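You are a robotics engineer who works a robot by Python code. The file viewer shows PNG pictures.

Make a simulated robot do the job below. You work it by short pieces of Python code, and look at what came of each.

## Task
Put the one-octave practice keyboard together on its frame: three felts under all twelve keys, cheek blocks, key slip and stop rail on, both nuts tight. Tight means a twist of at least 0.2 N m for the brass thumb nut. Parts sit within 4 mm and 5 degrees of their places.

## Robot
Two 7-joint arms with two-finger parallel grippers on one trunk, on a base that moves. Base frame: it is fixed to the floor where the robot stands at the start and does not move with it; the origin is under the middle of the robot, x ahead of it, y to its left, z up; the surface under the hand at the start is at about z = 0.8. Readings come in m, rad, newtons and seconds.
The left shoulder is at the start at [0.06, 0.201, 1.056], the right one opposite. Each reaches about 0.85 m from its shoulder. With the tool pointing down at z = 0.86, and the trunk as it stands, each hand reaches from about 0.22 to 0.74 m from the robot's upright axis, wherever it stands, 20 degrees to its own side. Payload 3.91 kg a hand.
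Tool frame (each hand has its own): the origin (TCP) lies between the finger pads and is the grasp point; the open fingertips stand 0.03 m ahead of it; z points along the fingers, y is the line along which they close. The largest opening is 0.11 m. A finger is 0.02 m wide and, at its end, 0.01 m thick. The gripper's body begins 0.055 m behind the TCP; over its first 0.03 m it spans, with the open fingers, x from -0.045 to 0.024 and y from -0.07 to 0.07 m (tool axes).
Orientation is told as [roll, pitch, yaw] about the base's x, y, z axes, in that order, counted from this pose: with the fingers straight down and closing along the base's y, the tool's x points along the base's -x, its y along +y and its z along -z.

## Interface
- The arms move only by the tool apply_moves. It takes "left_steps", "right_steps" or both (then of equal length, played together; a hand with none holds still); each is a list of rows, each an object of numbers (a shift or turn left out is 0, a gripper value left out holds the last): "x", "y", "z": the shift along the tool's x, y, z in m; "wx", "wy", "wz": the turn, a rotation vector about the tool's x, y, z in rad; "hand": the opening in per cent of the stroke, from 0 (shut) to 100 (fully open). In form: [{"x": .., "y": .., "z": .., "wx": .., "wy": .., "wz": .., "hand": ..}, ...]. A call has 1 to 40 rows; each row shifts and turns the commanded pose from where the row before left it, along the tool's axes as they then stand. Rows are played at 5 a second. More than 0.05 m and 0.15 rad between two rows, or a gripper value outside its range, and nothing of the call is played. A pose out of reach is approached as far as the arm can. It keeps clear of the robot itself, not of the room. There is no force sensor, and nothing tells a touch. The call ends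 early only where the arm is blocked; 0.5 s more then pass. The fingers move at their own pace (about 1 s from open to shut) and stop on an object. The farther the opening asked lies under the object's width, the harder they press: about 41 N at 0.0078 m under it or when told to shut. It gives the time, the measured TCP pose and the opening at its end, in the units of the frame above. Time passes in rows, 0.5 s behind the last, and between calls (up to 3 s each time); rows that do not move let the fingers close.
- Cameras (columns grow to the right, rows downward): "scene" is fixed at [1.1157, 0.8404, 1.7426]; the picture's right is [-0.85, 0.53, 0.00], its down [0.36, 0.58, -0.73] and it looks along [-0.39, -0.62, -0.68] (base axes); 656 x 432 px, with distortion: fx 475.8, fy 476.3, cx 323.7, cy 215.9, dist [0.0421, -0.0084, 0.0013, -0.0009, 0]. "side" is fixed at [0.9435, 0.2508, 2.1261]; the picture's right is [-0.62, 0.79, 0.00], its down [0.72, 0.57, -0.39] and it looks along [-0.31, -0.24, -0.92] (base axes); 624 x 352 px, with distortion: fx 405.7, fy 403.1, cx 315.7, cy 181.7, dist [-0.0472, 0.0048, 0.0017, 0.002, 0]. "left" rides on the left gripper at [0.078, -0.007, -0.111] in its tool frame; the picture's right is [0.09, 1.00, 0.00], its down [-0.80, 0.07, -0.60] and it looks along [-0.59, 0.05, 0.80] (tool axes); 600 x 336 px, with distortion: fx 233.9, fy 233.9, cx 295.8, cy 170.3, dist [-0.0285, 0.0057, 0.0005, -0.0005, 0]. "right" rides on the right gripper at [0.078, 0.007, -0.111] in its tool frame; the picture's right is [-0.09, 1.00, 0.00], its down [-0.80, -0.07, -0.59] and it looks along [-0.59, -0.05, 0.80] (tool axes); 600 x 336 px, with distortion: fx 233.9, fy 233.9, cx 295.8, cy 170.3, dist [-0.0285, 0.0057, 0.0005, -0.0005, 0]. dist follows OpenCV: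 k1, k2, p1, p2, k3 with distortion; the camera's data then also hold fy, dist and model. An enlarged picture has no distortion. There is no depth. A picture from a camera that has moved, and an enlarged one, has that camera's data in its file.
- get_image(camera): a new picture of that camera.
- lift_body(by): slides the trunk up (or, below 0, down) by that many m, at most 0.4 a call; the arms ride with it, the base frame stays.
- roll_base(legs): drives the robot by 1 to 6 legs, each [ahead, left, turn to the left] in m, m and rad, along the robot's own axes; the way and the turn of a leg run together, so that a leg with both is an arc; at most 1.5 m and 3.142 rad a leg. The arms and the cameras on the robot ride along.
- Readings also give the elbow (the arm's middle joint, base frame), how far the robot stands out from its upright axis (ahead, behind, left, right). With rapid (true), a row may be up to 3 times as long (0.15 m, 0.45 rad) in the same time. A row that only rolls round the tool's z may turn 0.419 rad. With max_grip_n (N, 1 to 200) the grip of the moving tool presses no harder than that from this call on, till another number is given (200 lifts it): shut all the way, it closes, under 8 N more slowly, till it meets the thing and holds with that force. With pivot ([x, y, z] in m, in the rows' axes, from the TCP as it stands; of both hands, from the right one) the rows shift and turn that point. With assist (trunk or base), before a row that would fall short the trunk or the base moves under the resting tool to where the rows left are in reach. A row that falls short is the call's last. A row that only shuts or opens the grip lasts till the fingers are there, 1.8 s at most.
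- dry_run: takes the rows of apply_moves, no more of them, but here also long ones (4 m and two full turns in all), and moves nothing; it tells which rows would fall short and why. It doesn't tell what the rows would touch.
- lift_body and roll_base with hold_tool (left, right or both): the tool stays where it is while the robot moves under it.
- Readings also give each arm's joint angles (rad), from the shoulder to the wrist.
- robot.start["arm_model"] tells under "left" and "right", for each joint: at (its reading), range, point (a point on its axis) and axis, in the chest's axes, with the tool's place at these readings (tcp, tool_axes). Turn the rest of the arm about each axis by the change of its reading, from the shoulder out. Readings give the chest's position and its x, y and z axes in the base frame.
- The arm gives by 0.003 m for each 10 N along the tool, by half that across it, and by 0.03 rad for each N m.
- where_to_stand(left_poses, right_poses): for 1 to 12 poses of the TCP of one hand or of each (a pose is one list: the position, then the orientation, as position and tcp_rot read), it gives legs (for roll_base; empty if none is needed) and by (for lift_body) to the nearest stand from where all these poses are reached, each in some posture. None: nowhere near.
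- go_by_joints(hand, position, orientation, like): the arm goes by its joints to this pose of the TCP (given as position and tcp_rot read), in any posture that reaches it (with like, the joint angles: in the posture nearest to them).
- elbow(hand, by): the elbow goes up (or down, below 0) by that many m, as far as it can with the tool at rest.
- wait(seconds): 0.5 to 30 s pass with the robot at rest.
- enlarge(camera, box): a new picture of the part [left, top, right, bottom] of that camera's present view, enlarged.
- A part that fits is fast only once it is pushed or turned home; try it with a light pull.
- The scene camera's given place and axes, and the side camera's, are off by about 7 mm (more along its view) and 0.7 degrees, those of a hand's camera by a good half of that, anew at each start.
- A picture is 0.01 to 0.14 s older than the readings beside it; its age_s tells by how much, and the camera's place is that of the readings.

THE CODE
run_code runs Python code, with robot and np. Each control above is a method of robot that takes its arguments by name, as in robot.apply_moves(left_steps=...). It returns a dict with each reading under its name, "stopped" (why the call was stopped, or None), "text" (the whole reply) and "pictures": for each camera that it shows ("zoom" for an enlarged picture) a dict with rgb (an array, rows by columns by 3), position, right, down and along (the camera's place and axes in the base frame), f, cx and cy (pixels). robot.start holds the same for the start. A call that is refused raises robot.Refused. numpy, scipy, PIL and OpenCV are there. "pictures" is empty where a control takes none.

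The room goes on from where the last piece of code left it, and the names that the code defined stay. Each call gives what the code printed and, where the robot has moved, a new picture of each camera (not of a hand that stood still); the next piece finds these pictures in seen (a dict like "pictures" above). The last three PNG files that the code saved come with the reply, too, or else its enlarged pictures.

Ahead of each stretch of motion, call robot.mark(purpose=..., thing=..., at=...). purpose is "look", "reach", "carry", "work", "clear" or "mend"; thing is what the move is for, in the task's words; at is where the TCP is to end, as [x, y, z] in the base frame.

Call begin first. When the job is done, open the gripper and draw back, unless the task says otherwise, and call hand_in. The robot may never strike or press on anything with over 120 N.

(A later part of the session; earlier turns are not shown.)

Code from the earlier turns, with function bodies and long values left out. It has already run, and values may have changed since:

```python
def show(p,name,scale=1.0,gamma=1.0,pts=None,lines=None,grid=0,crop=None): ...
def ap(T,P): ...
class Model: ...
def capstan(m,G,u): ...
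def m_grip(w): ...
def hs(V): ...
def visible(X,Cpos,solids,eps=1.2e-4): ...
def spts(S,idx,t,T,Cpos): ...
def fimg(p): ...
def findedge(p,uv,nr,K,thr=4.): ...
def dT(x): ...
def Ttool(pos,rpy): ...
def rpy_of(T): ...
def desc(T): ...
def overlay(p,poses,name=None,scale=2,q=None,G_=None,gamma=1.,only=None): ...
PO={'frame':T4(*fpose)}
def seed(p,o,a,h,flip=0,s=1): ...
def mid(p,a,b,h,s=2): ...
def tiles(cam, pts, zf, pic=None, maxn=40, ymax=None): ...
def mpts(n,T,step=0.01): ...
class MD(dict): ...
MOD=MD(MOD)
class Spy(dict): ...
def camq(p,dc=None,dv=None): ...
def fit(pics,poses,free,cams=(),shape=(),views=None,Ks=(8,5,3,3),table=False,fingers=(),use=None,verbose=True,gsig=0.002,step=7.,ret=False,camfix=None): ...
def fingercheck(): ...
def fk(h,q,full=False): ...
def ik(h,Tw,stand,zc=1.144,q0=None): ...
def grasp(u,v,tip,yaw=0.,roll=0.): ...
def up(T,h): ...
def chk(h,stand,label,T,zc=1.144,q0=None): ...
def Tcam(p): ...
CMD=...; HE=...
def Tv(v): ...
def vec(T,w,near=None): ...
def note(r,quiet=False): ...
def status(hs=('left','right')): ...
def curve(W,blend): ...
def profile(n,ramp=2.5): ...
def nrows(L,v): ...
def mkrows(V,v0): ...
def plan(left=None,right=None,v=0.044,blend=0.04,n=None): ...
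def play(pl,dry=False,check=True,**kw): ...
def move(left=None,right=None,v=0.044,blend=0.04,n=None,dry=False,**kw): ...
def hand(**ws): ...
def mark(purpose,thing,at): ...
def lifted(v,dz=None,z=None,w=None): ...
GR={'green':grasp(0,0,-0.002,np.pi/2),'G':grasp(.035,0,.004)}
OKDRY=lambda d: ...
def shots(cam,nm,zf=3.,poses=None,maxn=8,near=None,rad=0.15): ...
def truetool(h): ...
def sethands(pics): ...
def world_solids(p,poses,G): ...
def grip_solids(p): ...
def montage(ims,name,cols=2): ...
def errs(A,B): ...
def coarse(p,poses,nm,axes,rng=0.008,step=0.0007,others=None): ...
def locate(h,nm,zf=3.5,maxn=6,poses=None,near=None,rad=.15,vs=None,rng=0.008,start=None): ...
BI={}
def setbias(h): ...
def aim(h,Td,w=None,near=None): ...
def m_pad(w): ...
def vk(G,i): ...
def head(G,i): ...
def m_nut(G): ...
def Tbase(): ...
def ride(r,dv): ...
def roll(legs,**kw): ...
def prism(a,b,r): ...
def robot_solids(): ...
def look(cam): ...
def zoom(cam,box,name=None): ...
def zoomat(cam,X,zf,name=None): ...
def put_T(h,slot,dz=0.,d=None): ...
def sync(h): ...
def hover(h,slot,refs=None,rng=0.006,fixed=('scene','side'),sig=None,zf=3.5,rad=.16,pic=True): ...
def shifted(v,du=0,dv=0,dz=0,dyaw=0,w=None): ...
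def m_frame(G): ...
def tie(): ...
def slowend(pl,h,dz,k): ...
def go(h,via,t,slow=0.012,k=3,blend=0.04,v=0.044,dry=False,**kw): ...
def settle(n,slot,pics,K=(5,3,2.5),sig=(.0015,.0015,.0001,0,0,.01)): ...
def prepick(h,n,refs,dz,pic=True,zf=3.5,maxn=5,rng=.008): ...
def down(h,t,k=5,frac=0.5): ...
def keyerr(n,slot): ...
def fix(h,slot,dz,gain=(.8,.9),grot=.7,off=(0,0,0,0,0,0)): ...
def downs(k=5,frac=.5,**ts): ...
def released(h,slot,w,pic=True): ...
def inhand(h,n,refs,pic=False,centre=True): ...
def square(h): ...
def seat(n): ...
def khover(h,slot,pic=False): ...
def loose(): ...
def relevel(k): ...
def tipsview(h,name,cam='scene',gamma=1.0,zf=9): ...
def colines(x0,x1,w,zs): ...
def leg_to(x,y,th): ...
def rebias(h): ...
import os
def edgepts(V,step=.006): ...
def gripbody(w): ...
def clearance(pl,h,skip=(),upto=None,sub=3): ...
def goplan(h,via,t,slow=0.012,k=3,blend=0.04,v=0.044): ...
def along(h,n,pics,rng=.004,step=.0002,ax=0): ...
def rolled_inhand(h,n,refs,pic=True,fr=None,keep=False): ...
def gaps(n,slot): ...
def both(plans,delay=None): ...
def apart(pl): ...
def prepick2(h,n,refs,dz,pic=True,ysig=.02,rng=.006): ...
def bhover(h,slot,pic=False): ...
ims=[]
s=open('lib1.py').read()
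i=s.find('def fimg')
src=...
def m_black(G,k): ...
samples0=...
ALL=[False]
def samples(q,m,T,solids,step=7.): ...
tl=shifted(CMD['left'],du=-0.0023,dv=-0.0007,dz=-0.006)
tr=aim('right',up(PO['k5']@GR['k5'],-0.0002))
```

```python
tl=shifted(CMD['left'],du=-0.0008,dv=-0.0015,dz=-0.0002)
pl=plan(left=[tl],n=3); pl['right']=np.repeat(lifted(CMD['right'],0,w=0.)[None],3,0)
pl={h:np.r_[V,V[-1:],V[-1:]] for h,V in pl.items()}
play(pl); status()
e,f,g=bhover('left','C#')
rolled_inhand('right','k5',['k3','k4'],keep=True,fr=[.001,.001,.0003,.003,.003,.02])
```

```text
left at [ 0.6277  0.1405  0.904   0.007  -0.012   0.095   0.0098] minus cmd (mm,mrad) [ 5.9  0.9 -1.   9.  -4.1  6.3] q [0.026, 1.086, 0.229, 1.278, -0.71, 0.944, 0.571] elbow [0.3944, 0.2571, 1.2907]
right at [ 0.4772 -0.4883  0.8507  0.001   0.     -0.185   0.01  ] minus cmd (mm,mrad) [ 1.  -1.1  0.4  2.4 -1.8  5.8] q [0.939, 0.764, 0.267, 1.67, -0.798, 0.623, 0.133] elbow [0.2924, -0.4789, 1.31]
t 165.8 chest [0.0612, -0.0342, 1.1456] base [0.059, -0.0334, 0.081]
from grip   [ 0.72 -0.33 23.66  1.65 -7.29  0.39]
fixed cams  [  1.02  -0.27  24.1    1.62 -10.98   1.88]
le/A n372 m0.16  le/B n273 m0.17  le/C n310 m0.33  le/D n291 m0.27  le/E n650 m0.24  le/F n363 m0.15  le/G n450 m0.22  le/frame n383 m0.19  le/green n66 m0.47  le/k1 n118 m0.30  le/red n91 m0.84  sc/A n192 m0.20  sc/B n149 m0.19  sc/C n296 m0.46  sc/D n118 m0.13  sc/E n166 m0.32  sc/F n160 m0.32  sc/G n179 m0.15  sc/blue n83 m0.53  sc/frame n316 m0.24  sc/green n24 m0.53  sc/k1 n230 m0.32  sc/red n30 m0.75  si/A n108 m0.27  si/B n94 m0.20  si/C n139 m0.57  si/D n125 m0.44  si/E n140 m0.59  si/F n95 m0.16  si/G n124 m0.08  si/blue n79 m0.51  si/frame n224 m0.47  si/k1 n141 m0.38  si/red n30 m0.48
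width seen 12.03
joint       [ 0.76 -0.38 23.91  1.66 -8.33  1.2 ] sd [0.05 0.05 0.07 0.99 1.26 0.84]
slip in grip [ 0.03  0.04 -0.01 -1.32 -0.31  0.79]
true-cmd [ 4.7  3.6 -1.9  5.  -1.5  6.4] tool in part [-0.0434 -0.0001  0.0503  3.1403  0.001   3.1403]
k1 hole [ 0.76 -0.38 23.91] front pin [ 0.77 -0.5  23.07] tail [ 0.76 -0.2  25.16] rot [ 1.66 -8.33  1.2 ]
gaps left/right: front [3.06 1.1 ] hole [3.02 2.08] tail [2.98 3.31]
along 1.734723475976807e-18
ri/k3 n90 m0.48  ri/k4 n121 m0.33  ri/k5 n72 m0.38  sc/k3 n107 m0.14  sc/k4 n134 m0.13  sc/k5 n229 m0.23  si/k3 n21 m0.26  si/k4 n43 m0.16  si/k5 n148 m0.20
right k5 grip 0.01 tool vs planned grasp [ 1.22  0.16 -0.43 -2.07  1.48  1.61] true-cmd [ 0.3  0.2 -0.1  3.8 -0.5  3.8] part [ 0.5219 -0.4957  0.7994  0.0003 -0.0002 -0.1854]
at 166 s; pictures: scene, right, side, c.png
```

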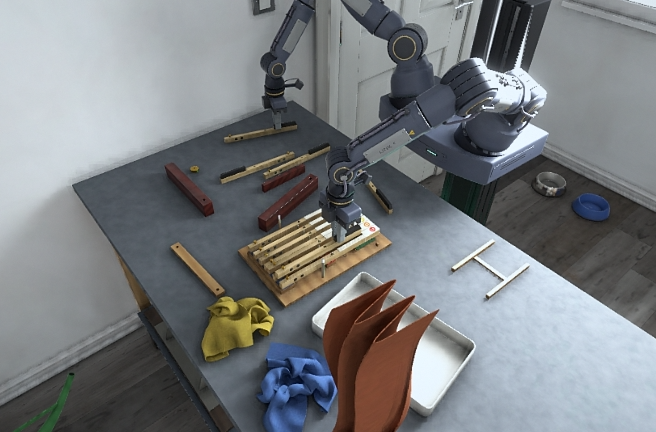

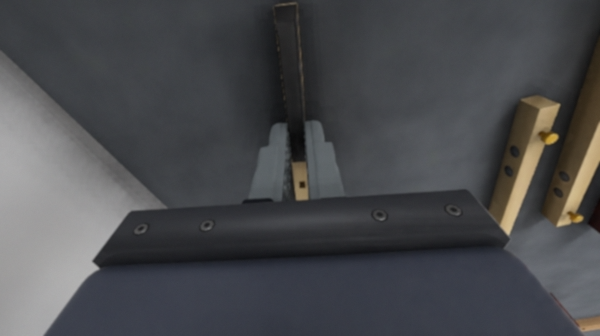

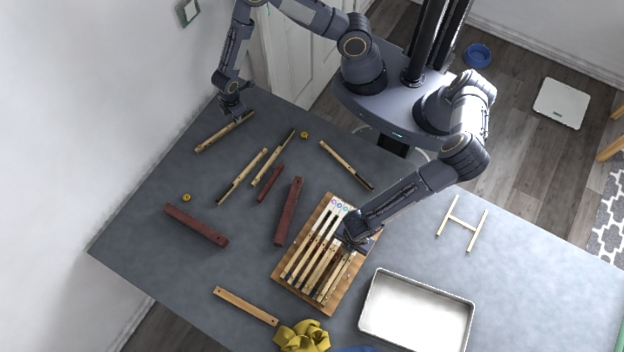

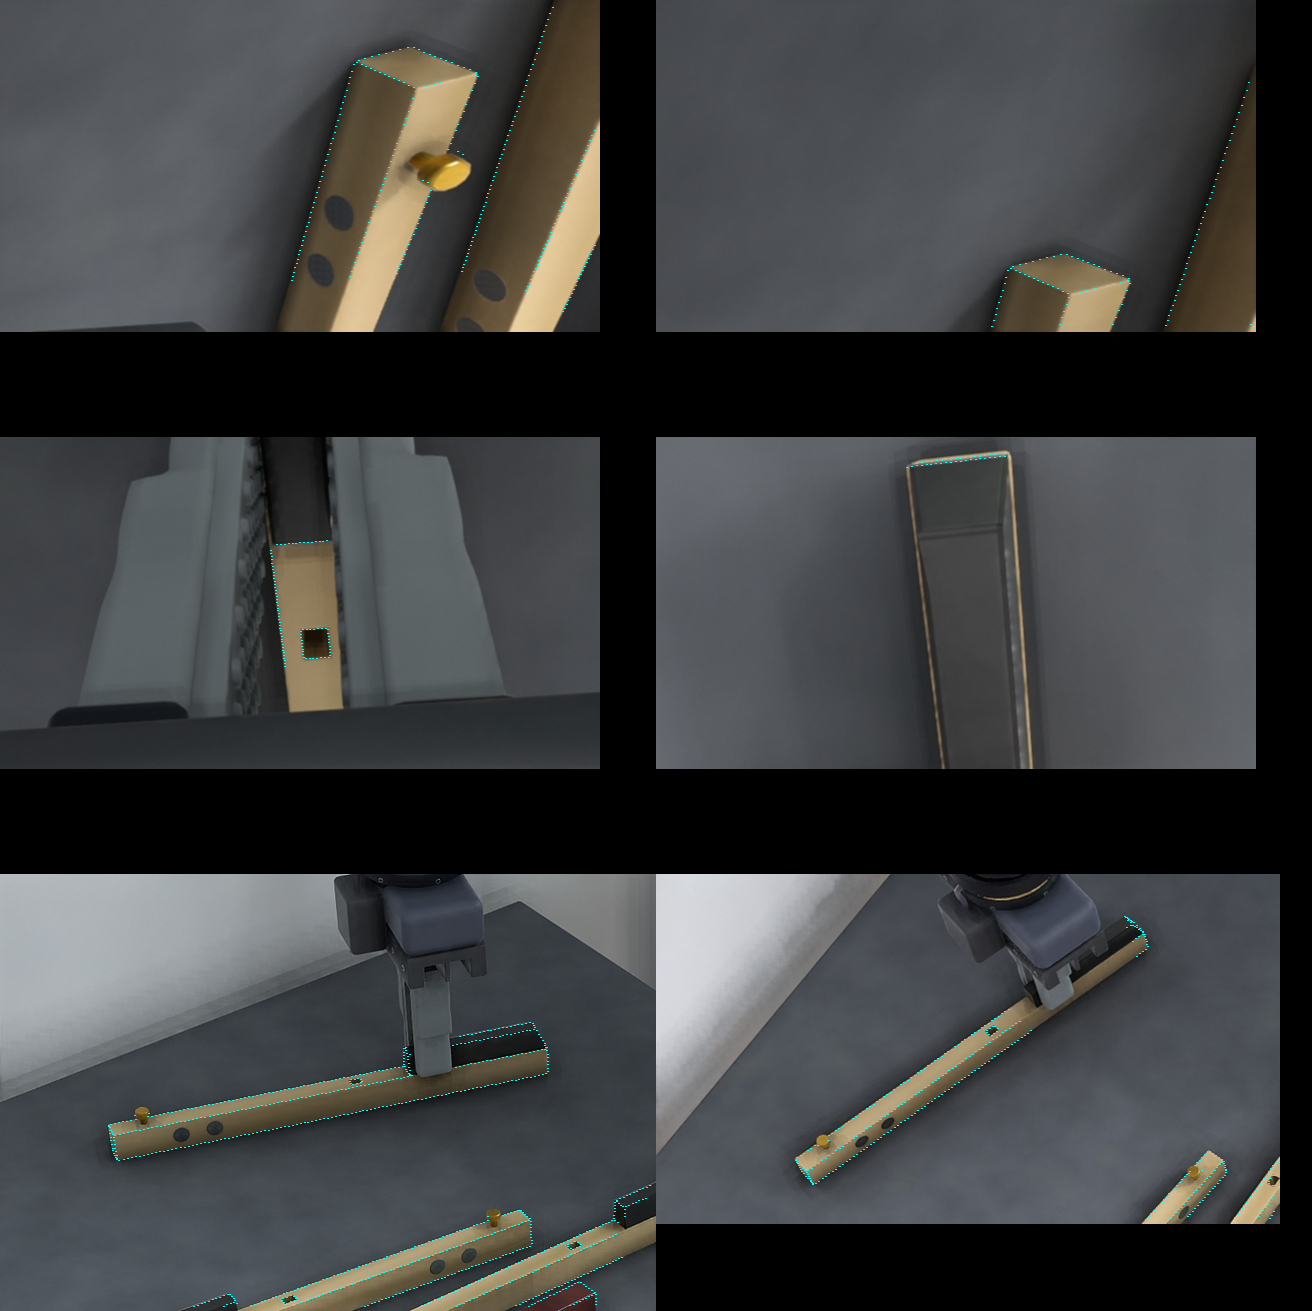

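```python
square('right')
tl=shifted(CMD['left'],du=-0.0002,dv=0.0,dz=-0.009); move(left=[tl],n=3)
e,f,g=bhover('left','C#')
if abs(e[2]-15)<2 and abs(f[1])<1.1 and abs(f[0])<1.7 and abs(e[4])<16:
    tl=shifted(CMD['left'],du=-0.0003*np.sign(f[0])*(abs(f[0])>.8),dv=-f[1]*0.0004,dz=-(e[2]-0.3)*1e-3); move(left=[tl],n=4)
    e,f,g=bhover('left','C#')
tipsview('left','a.png')
```

```text
from grip   [-0.18 -0.37 15.84  3.47 -7.41  1.97]
fixed cams  [-0.02 -0.48 15.63  3.42 -9.04  2.06]
le/A n279 m0.13  le/B n217 m0.18  le/C n362 m0.35  le/D n361 m0.25  le/E n679 m0.20  le/F n320 m0.13  le/G n350 m0.22  le/frame n378 m0.17  le/green n84 m0.47  le/k1 n110 m0.21  le/red n59 m0.99  sc/A n185 m0.29  sc/B n135 m0.14  sc/C n274 m0.38  sc/D n85 m0.13  sc/E n219 m0.27  sc/F n152 m0.27  sc/G n176 m0.15  sc/blue n81 m0.51  sc/frame n315 m0.22  sc/green n23 m0.32  sc/k1 n224 m0.26  sc/red n28 m0.69  si/A n107 m0.34  si/B n92 m0.20  si/C n142 m0.54  si/D n140 m0.49  si/E n140 m0.44  si/F n95 m0.22  si/G n122 m0.12  si/blue n84 m0.60  si/frame n226 m0.43  si/k1 n142 m0.23  si/red n27 m0.25
width seen 12.08
joint       [-0.22 -0.43 15.76  3.38 -4.38  0.48] sd [0.04 0.05 0.07 0.99 1.25 0.83]
slip in grip [-0.06  0.02 -0.16 -0.58  3.41 -1.42]
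true-cmd [ 4.   3.3 -0.8  6.  -1.   7.1] tool in part [-0.0435 -0.0001  0.0503  3.141   0.0045 -3.1414]
k1 hole [-0.22 -0.43 15.76] front pin [-0.22 -0.48 15.31] tail [-0.22 -0.36 16.41] rot [ 3.38 -4.38  0.48]
gaps left/right: front [3.03 1.14] hole [3.01 2.08] tail [2.99 3.24]
from grip   [ 0.83  0.26  0.18  5.09 -6.68  0.66]
fixed cams  [  0.99   0.07   0.19   4.99 -10.72   1.07]
le/A n234 m0.16  le/B n200 m0.21  le/C n514 m0.43  le/D n287 m0.14  le/E n630 m0.19  le/F n347 m0.12  le/G n321 m0.22  le/frame n405 m0.24  le/green n59 m0.36  le/k1 n110 m0.48  le/red n51 m1.07  sc/A n164 m0.33  sc/B n101 m0.15  sc/C n235 m0.20  sc/D n147 m0.22  sc/E n204 m0.26  sc/F n143 m0.30  sc/G n162 m0.15  sc/blue n83 m0.61  sc/frame n305 m0.24  sc/green n13 m0.20  sc/k1 n150 m0.16  sc/red n28 m0.68  si/A n104 m0.36  si/B n89 m0.28  si/C n136 m0.38  si/D n136 m0.18  si/E n135 m0.39  si/F n92 m0.27  si/G n119 m0.18  si/blue n81 m0.56  si/frame n222 m0.42  si/k1 n138 m0.28  si/red n23 m0.35
width seen 11.97
joint       [ 0.84  0.18  0.29  4.83 -7.08 -0.73] sd [0.04 0.06 0.08 0.99 1.29 0.86]
slip in grip [-0.01 -0.03  0.01 -0.2   0.51 -1.35]
true-cmd [ 4.9  3.8 -1.   7.  -4.2  7.2] tool in part [-0.0436 -0.0002  0.0503  3.1414  0.005  -3.1401]
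k1 hole [0.84 0.18 0.29] front pin [ 0.85  0.26 -0.43] tail [0.84 0.07 1.35] rot [ 4.83 -7.08 -0.73]
gaps left/right: front [2.14 1.98] hole [2.32 2.74] tail [2.55 3.7 ]
at 169 s; pictures: scene, left, side, a.png
```

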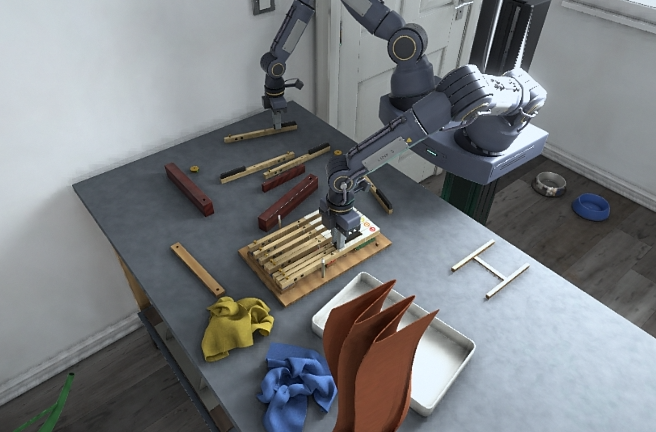

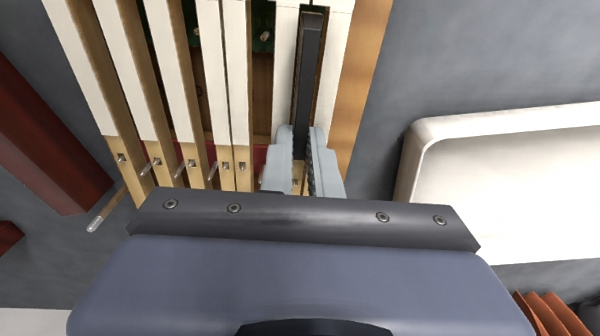

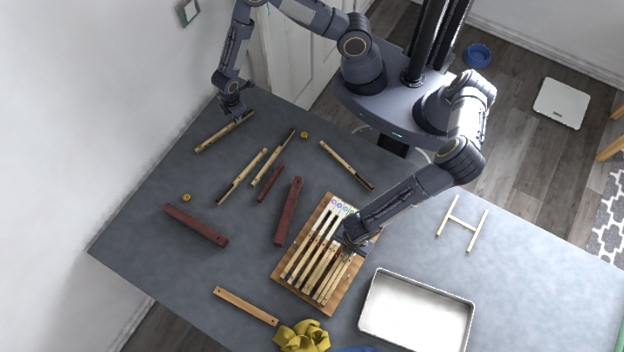

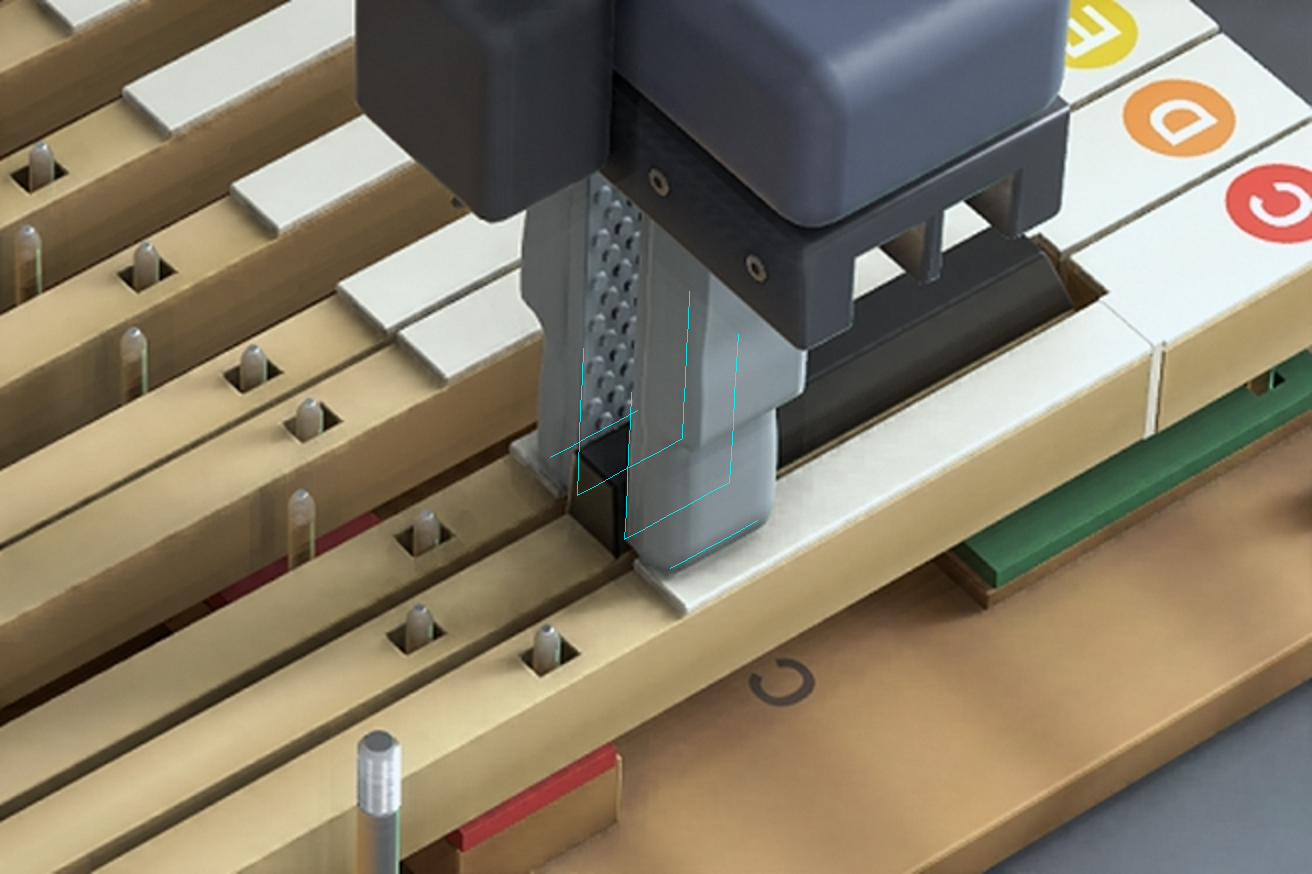

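```python
released('left','C#',0.016); gaps('k1','C#')
B0={h:BI[h].copy() for h in BI}
BI['left']=np.array([3.5,1.0,-1.5,2,0,3])*1e-3; BI['right']=np.array([-2.0,2.7,0.3,3,1,4])*1e-3
tr=aim('right',put_T('right','A#',0.032)); tl=aim('left',up(PO['k2']@GR['k2'],0.022),w=0.026)
pR=goplan('right',[lifted(CMD['right'],z=0.95),lifted(tr,z=0.96)],tr,blend=[.04,.025])
pL=goplan('left',[lifted(CMD['left'],z=0.90),lifted(CMD['left'],z=0.93),lifted(tl,z=0.925)],tl,blend=[.01,.025,.04],slow=.008,k=2)
pl=both({**pL,**pR}); apart(pl); clearance(pl,'right')
B1=BI['left'].copy(); BI['left']=B0['left']; clearance(pl,'left'); BI['left']=B1; d=play(pl,dry=True); print(len(pL['left']),len(pR['right']))
```

```text
le/A n343 m0.17  le/B n230 m0.22  le/C n227 m0.50  le/D n131 m0.63  le/E n246 m0.19  le/F n243 m0.08  le/G n449 m0.24  le/frame n252 m0.33  le/green n29 m0.38  le/red n42 m1.02
left view [-3.11 -1.89 -0.59  1.09 -0.53 -1.  ] sd [0.08 0.04 0.11 0.7  1.14 0.38] true-cmd [ 5.1   3.17 -1.26  7.88 -2.52  6.2 ]
le/k1 n146 m0.48  sc/k1 n160 m0.15  si/k1 n139 m0.31
k1 hole [0.9  0.14 0.15] front pin [0.9  0.07 0.36] tail [ 0.9   0.22 -0.17] rot [-0.33  2.13  0.59]
gaps left/right: front [2.37 1.63] hole [2.47 2.35] tail [2.6  3.25]
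hands apart, least 0.035 at row 13
20 rows; gaps: part-table -0.1 @0.0; part-A 6.7 @20.0; part-B 6.8 @20.0; part-frame 9.6 @20.0; part-G 21.1 @18.0; hand-table 21.1 @0.0
20 rows; gaps: hand-D 0.6 @0.0; hand-C 0.8 @0.0; hand-k1 2.3 @0.0; hand-k2 11.4 @19.0; hand-frame 17.6 @0.0; hand-E 17.8 @0.0; hand-red 21.1 @0.0; hand-F 24.6 @0.3
20 rows; every row is in reach
19 20
at 169 s; pictures: scene, left, side, c.png
```

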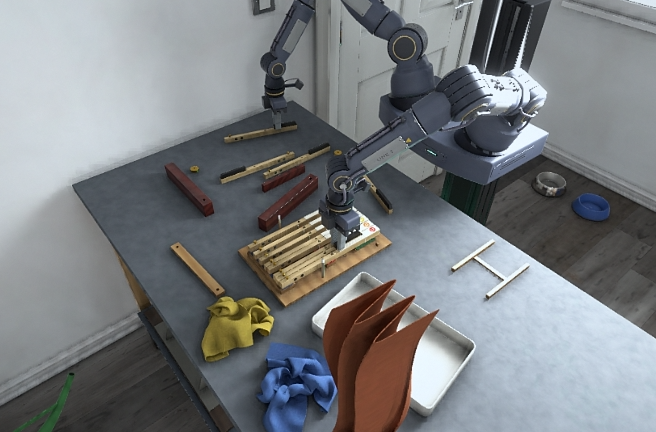

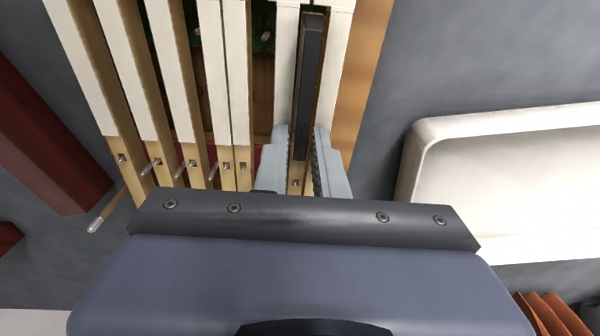

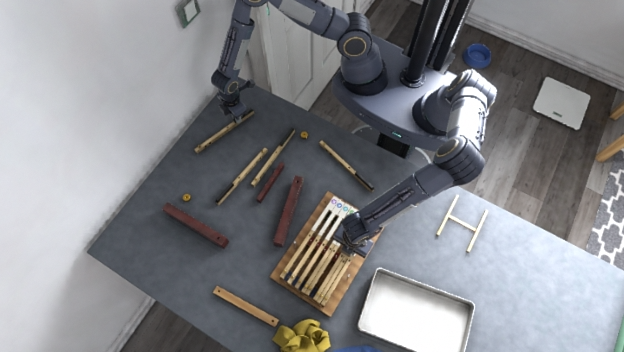

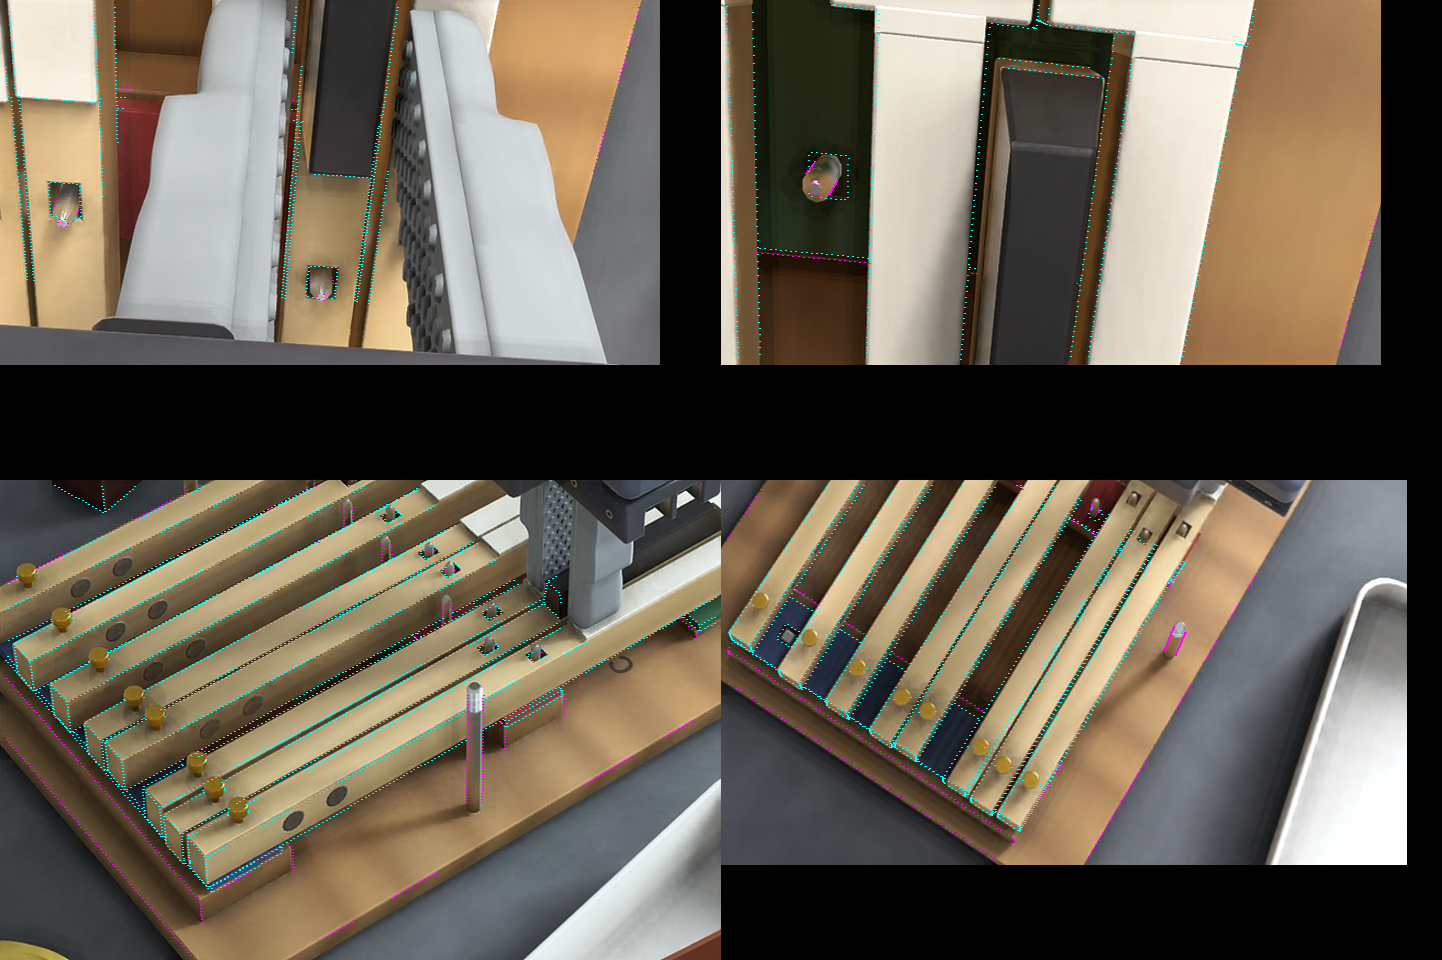

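```python
pl=both({**pL,**pR},delay={'right':4}); apart(pl)
mark('carry','black key A sharp',aim('right',put_T('right','A#',0)))
play(pl); status()
T=prepick2('left','k2',['frame','B','A'],0.022,ysig=.01); os.replace('a.png','c.png')
e,f,g=bhover('right','A#',pic=True)
```

```text
hands apart, least 0.063 at row 15
left at [ 0.3894  0.0051  0.8708  0.      0.006  -1.727   0.0259] minus cmd (mm,mrad) [ 7.   0.4 -2.6  2.   6.   4.9] q [-0.187, 1.061, 0.38, 2.053, -1.297, 0.688, -0.127] elbow [0.3904, 0.1995, 1.317]
right at [ 0.6375  0.0212  0.9123 -0.001   0.001   0.098   0.01  ] minus cmd (mm,mrad) [0.6 2.4 0.4 2.  0.5 8.4] q [-0.159, 1.272, 0.394, 1.063, -0.813, 1.117, 0.761] elbow [0.4477, -0.1906, 1.256]
t 175.3 chest [0.062, -0.0328, 1.1461] base [0.059, -0.0334, 0.081]
sc/k2 n165 m0.24  si/k2 n95 m0.26
part moved [ 0.21 -0.06  0.13  0.    0.    6.85] tool vs wanted [0.21 3.56 1.98 2.72 7.4  3.47] true-cmd [ 6.7  0.5 -3.3 -0.7  7.4  6.4]
from grip   [ 1.07  0.26 30.98 -0.71  2.05  3.12]
fixed cams  [ 1.14  0.39 31.61 -0.73  1.89  4.17]
ri/A n401 m0.40  ri/B n110 m0.15  ri/C n150 m0.13  ri/D n444 m0.32  ri/E n317 m0.11  ri/F n451 m0.19  ri/G n508 m0.27  ri/frame n415 m0.31  ri/green n79 m0.56  ri/k1 n360 m0.31  ri/k5 n128 m0.20  ri/red n79 m0.51  sc/A n286 m0.44  sc/B n107 m0.51  sc/C n81 m0.31  sc/D n92 m0.27  sc/E n199 m0.18  sc/F n169 m0.22  sc/G n228 m0.19  sc/blue n21 m0.29  sc/frame n122 m0.35  sc/k1 n101 m0.37  sc/k5 n267 m0.39  sc/red n13 m0.67  si/A n158 m0.18  si/B n59 m0.27  si/C n72 m0.46  si/D n133 m0.21  si/E n179 m0.21  si/F n110 m0.13  si/G n153 m0.14  si/blue n29 m0.90  si/frame n221 m0.35  si/k1 n111 m0.28  si/k5 n148 m0.28  si/red n49 m0.70
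width seen 11.96
joint       [ 1.09  0.37 31.34 -0.88  0.03  4.63] sd [0.05 0.04 0.07 0.99 1.22 0.87]
slip in grip [ 0.07  0.12  0.02  0.89 -1.41  1.26]
true-cmd [-0.9  3.  -0.3  1.2  2.4  7.4] tool in part [-0.0462  0.0002  0.051  -3.1407 -0.0029  3.1387]
k5 hole [ 1.09  0.37 31.34] front pin [ 1.09 -0.1  31.34] tail [ 1.09  1.07 31.34] rot [-0.88  0.03  4.63]
gaps left/right: front [1.08 1.12] hole [1.48 2.28] tail [1.97 3.72]
at 175 s; pictures: scene, right, left, side, c.png, a.png, b.png
```

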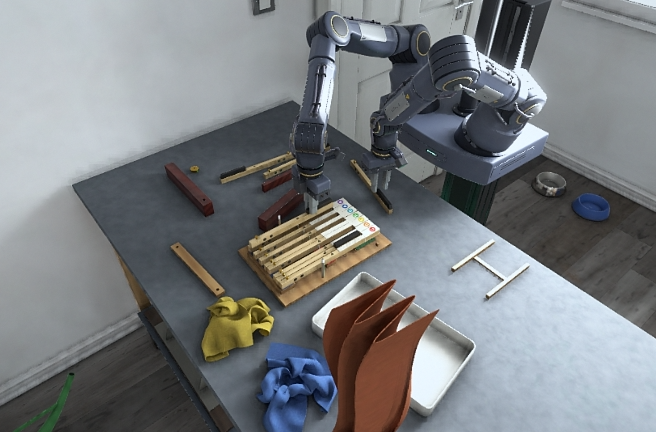

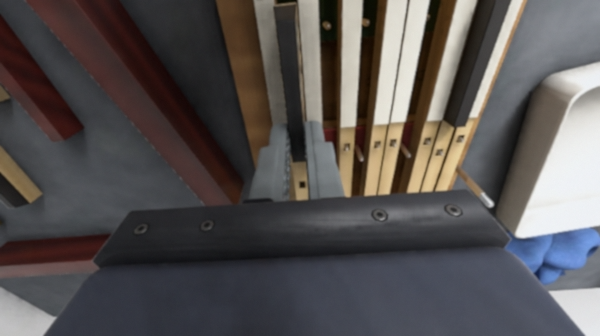

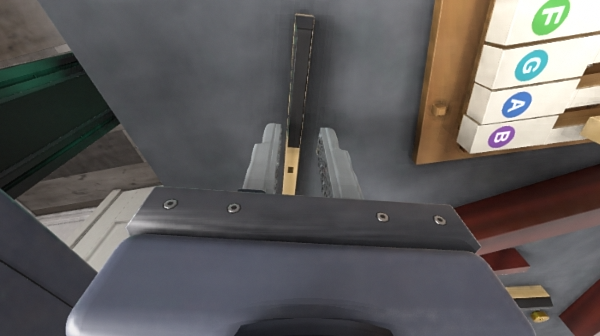

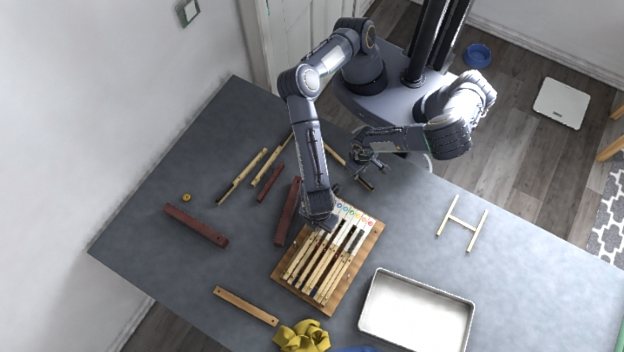

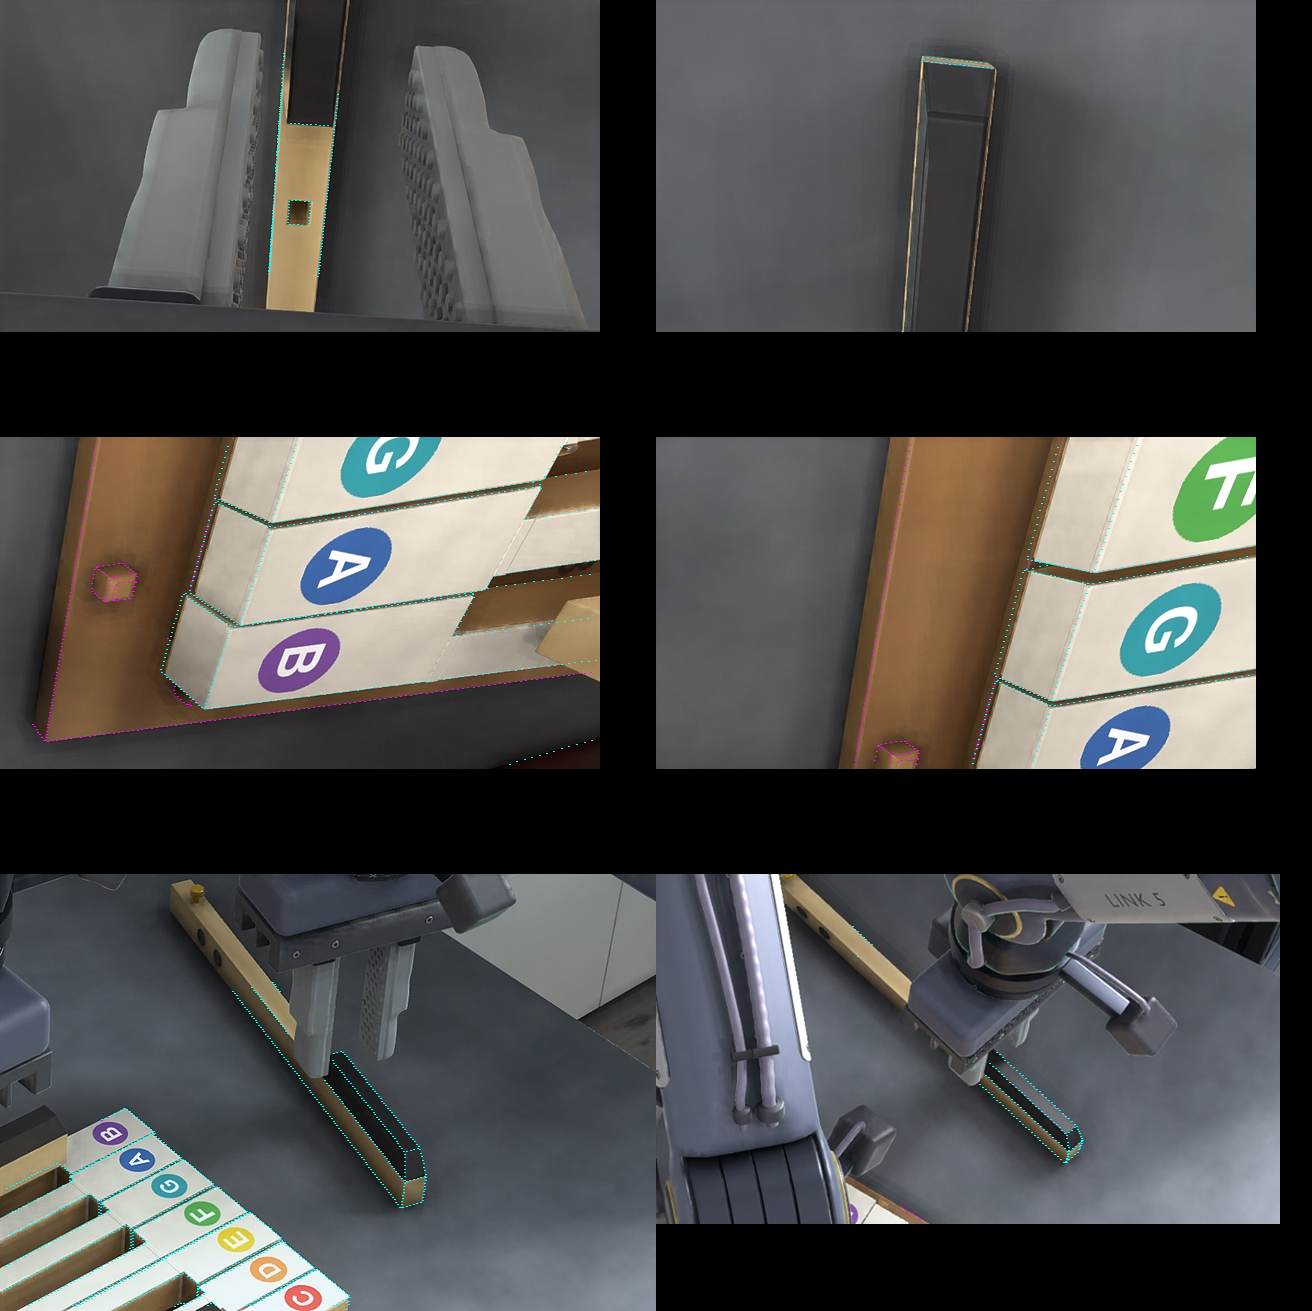

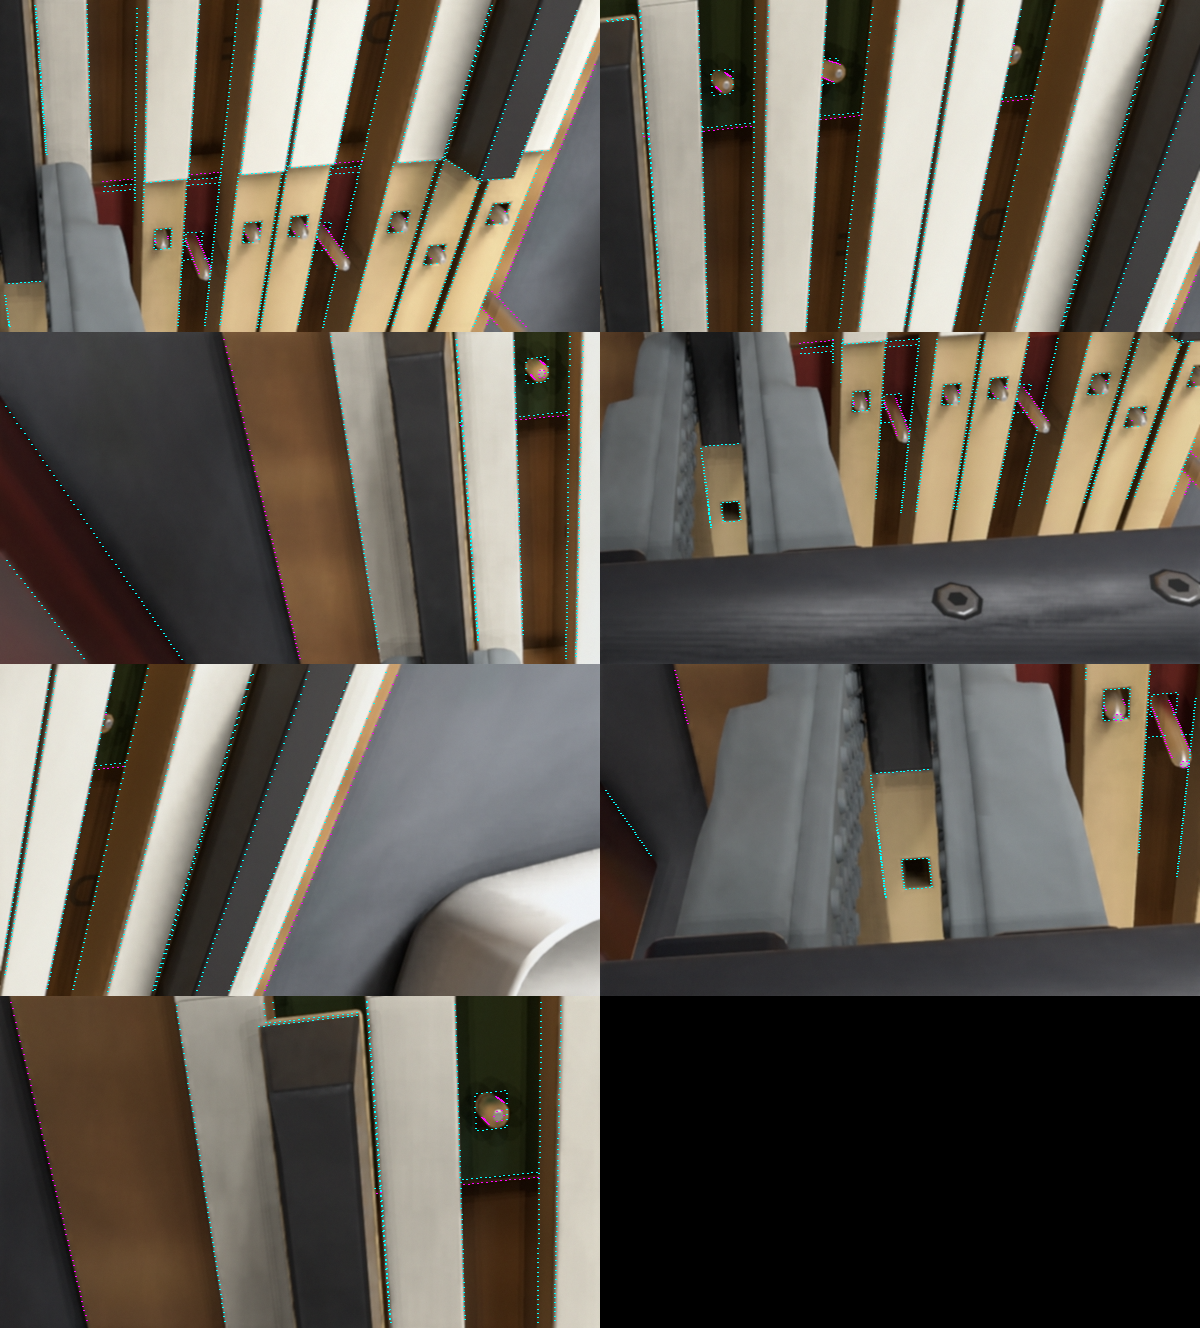

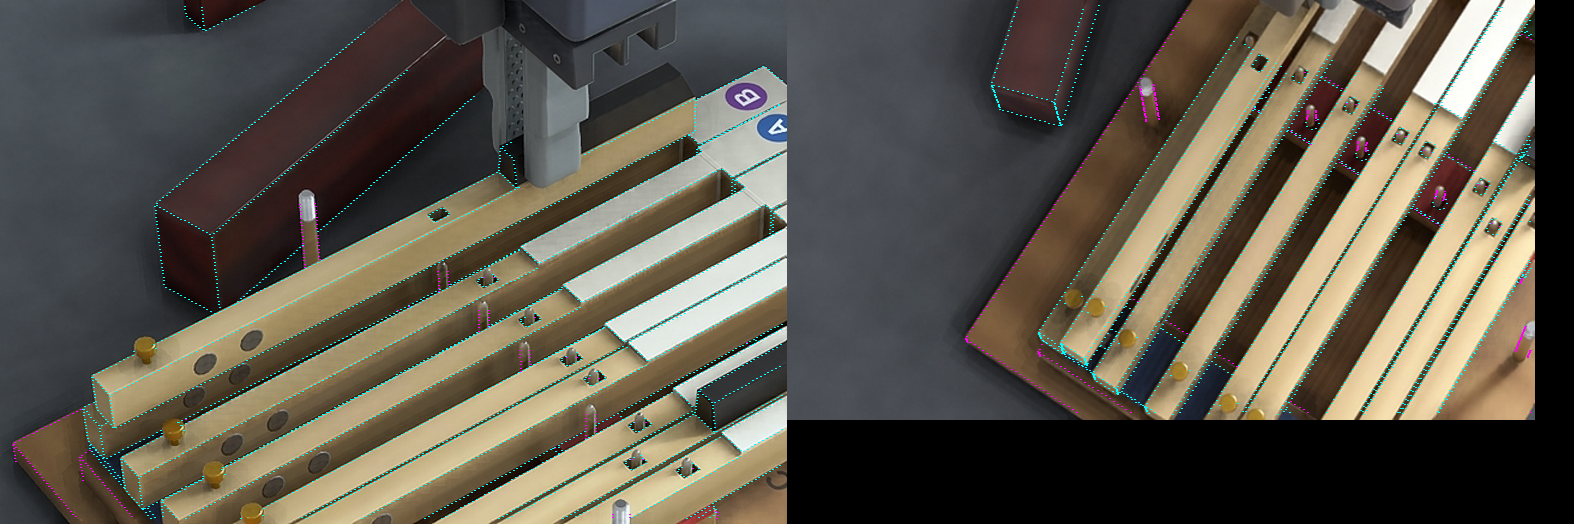

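```python
tr=shifted(CMD['right'],du=-0.0006,dv=0.0,dz=-0.0103)
tl=aim('left',up(PO['k2']@GR['k2'],0.0))
downs(k=4,left=tl,right=tr)
T=prepick2('left','k2',['frame'],0.,pic=False,ysig=.003,rng=.003)
e,f,g=bhover('right','A#')
```

```text
sc/k2 n127 m0.22  si/k2 n95 m0.18
part moved [-0.2   0.07  0.02  0.    0.   -1.32] tool vs wanted [ 1.88 -1.7  -0.39 -4.57  3.82  3.57] true-cmd [ 5.4  2.8 -2.9  3.8 11.2  1.5]
from grip   [-0.85 -0.22 20.81  0.16  0.52  5.27]
fixed cams  [-0.96 -0.12 21.63  0.06  2.84  3.42]
ri/A n432 m0.50  ri/B n129 m0.18  ri/C n128 m0.17  ri/D n444 m0.38  ri/E n319 m0.11  ri/F n422 m0.21  ri/G n536 m0.30  ri/frame n414 m0.37  ri/green n83 m0.66  ri/k1 n352 m0.45  ri/k5 n120 m0.27  ri/red n73 m0.81  sc/A n288 m0.40  sc/B n95 m0.44  sc/C n96 m0.25  sc/D n104 m0.16  sc/E n216 m0.19  sc/F n179 m0.28  sc/G n236 m0.26  sc/blue n27 m0.25  sc/frame n141 m0.32  sc/k1 n111 m0.34  sc/k5 n251 m0.44  sc/red n21 m0.94  si/A n153 m0.25  si/B n60 m0.22  si/C n88 m0.53  si/D n142 m0.32  si/E n183 m0.43  si/F n108 m0.12  si/G n154 m0.13  si/blue n34 m0.38  si/frame n238 m0.44  si/green n6 m0.34  si/k1 n131 m0.67  si/k5 n140 m0.29  si/red n54 m0.39
width seen 12.11
joint       [-1.13 -0.2  21.33 -0.13  3.33  3.03] sd [0.05 0.04 0.07 0.99 1.24 0.88]
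slip in grip [-0.18  0.03  0.02  1.68  3.61 -2.15]
true-cmd [-2.3  2.2 -0.1  1.2  2.1  7.9] tool in part [-0.0462  0.0001  0.0508 -3.1399  0.0007  3.1409]
k5 hole [-1.13 -0.2  21.33] front pin [-1.13 -0.51 21.67] tail [-1.13  0.25 20.83] rot [-0.13  3.33  3.03]
gaps left/right: front [1.43 0.76] hole [2.11 1.7 ] tail [2.95 2.87]
at 177 s; pictures: scene, right, left, side, 1603_zoom.png, 1604_zoom.png, 1605_zoom.png
```

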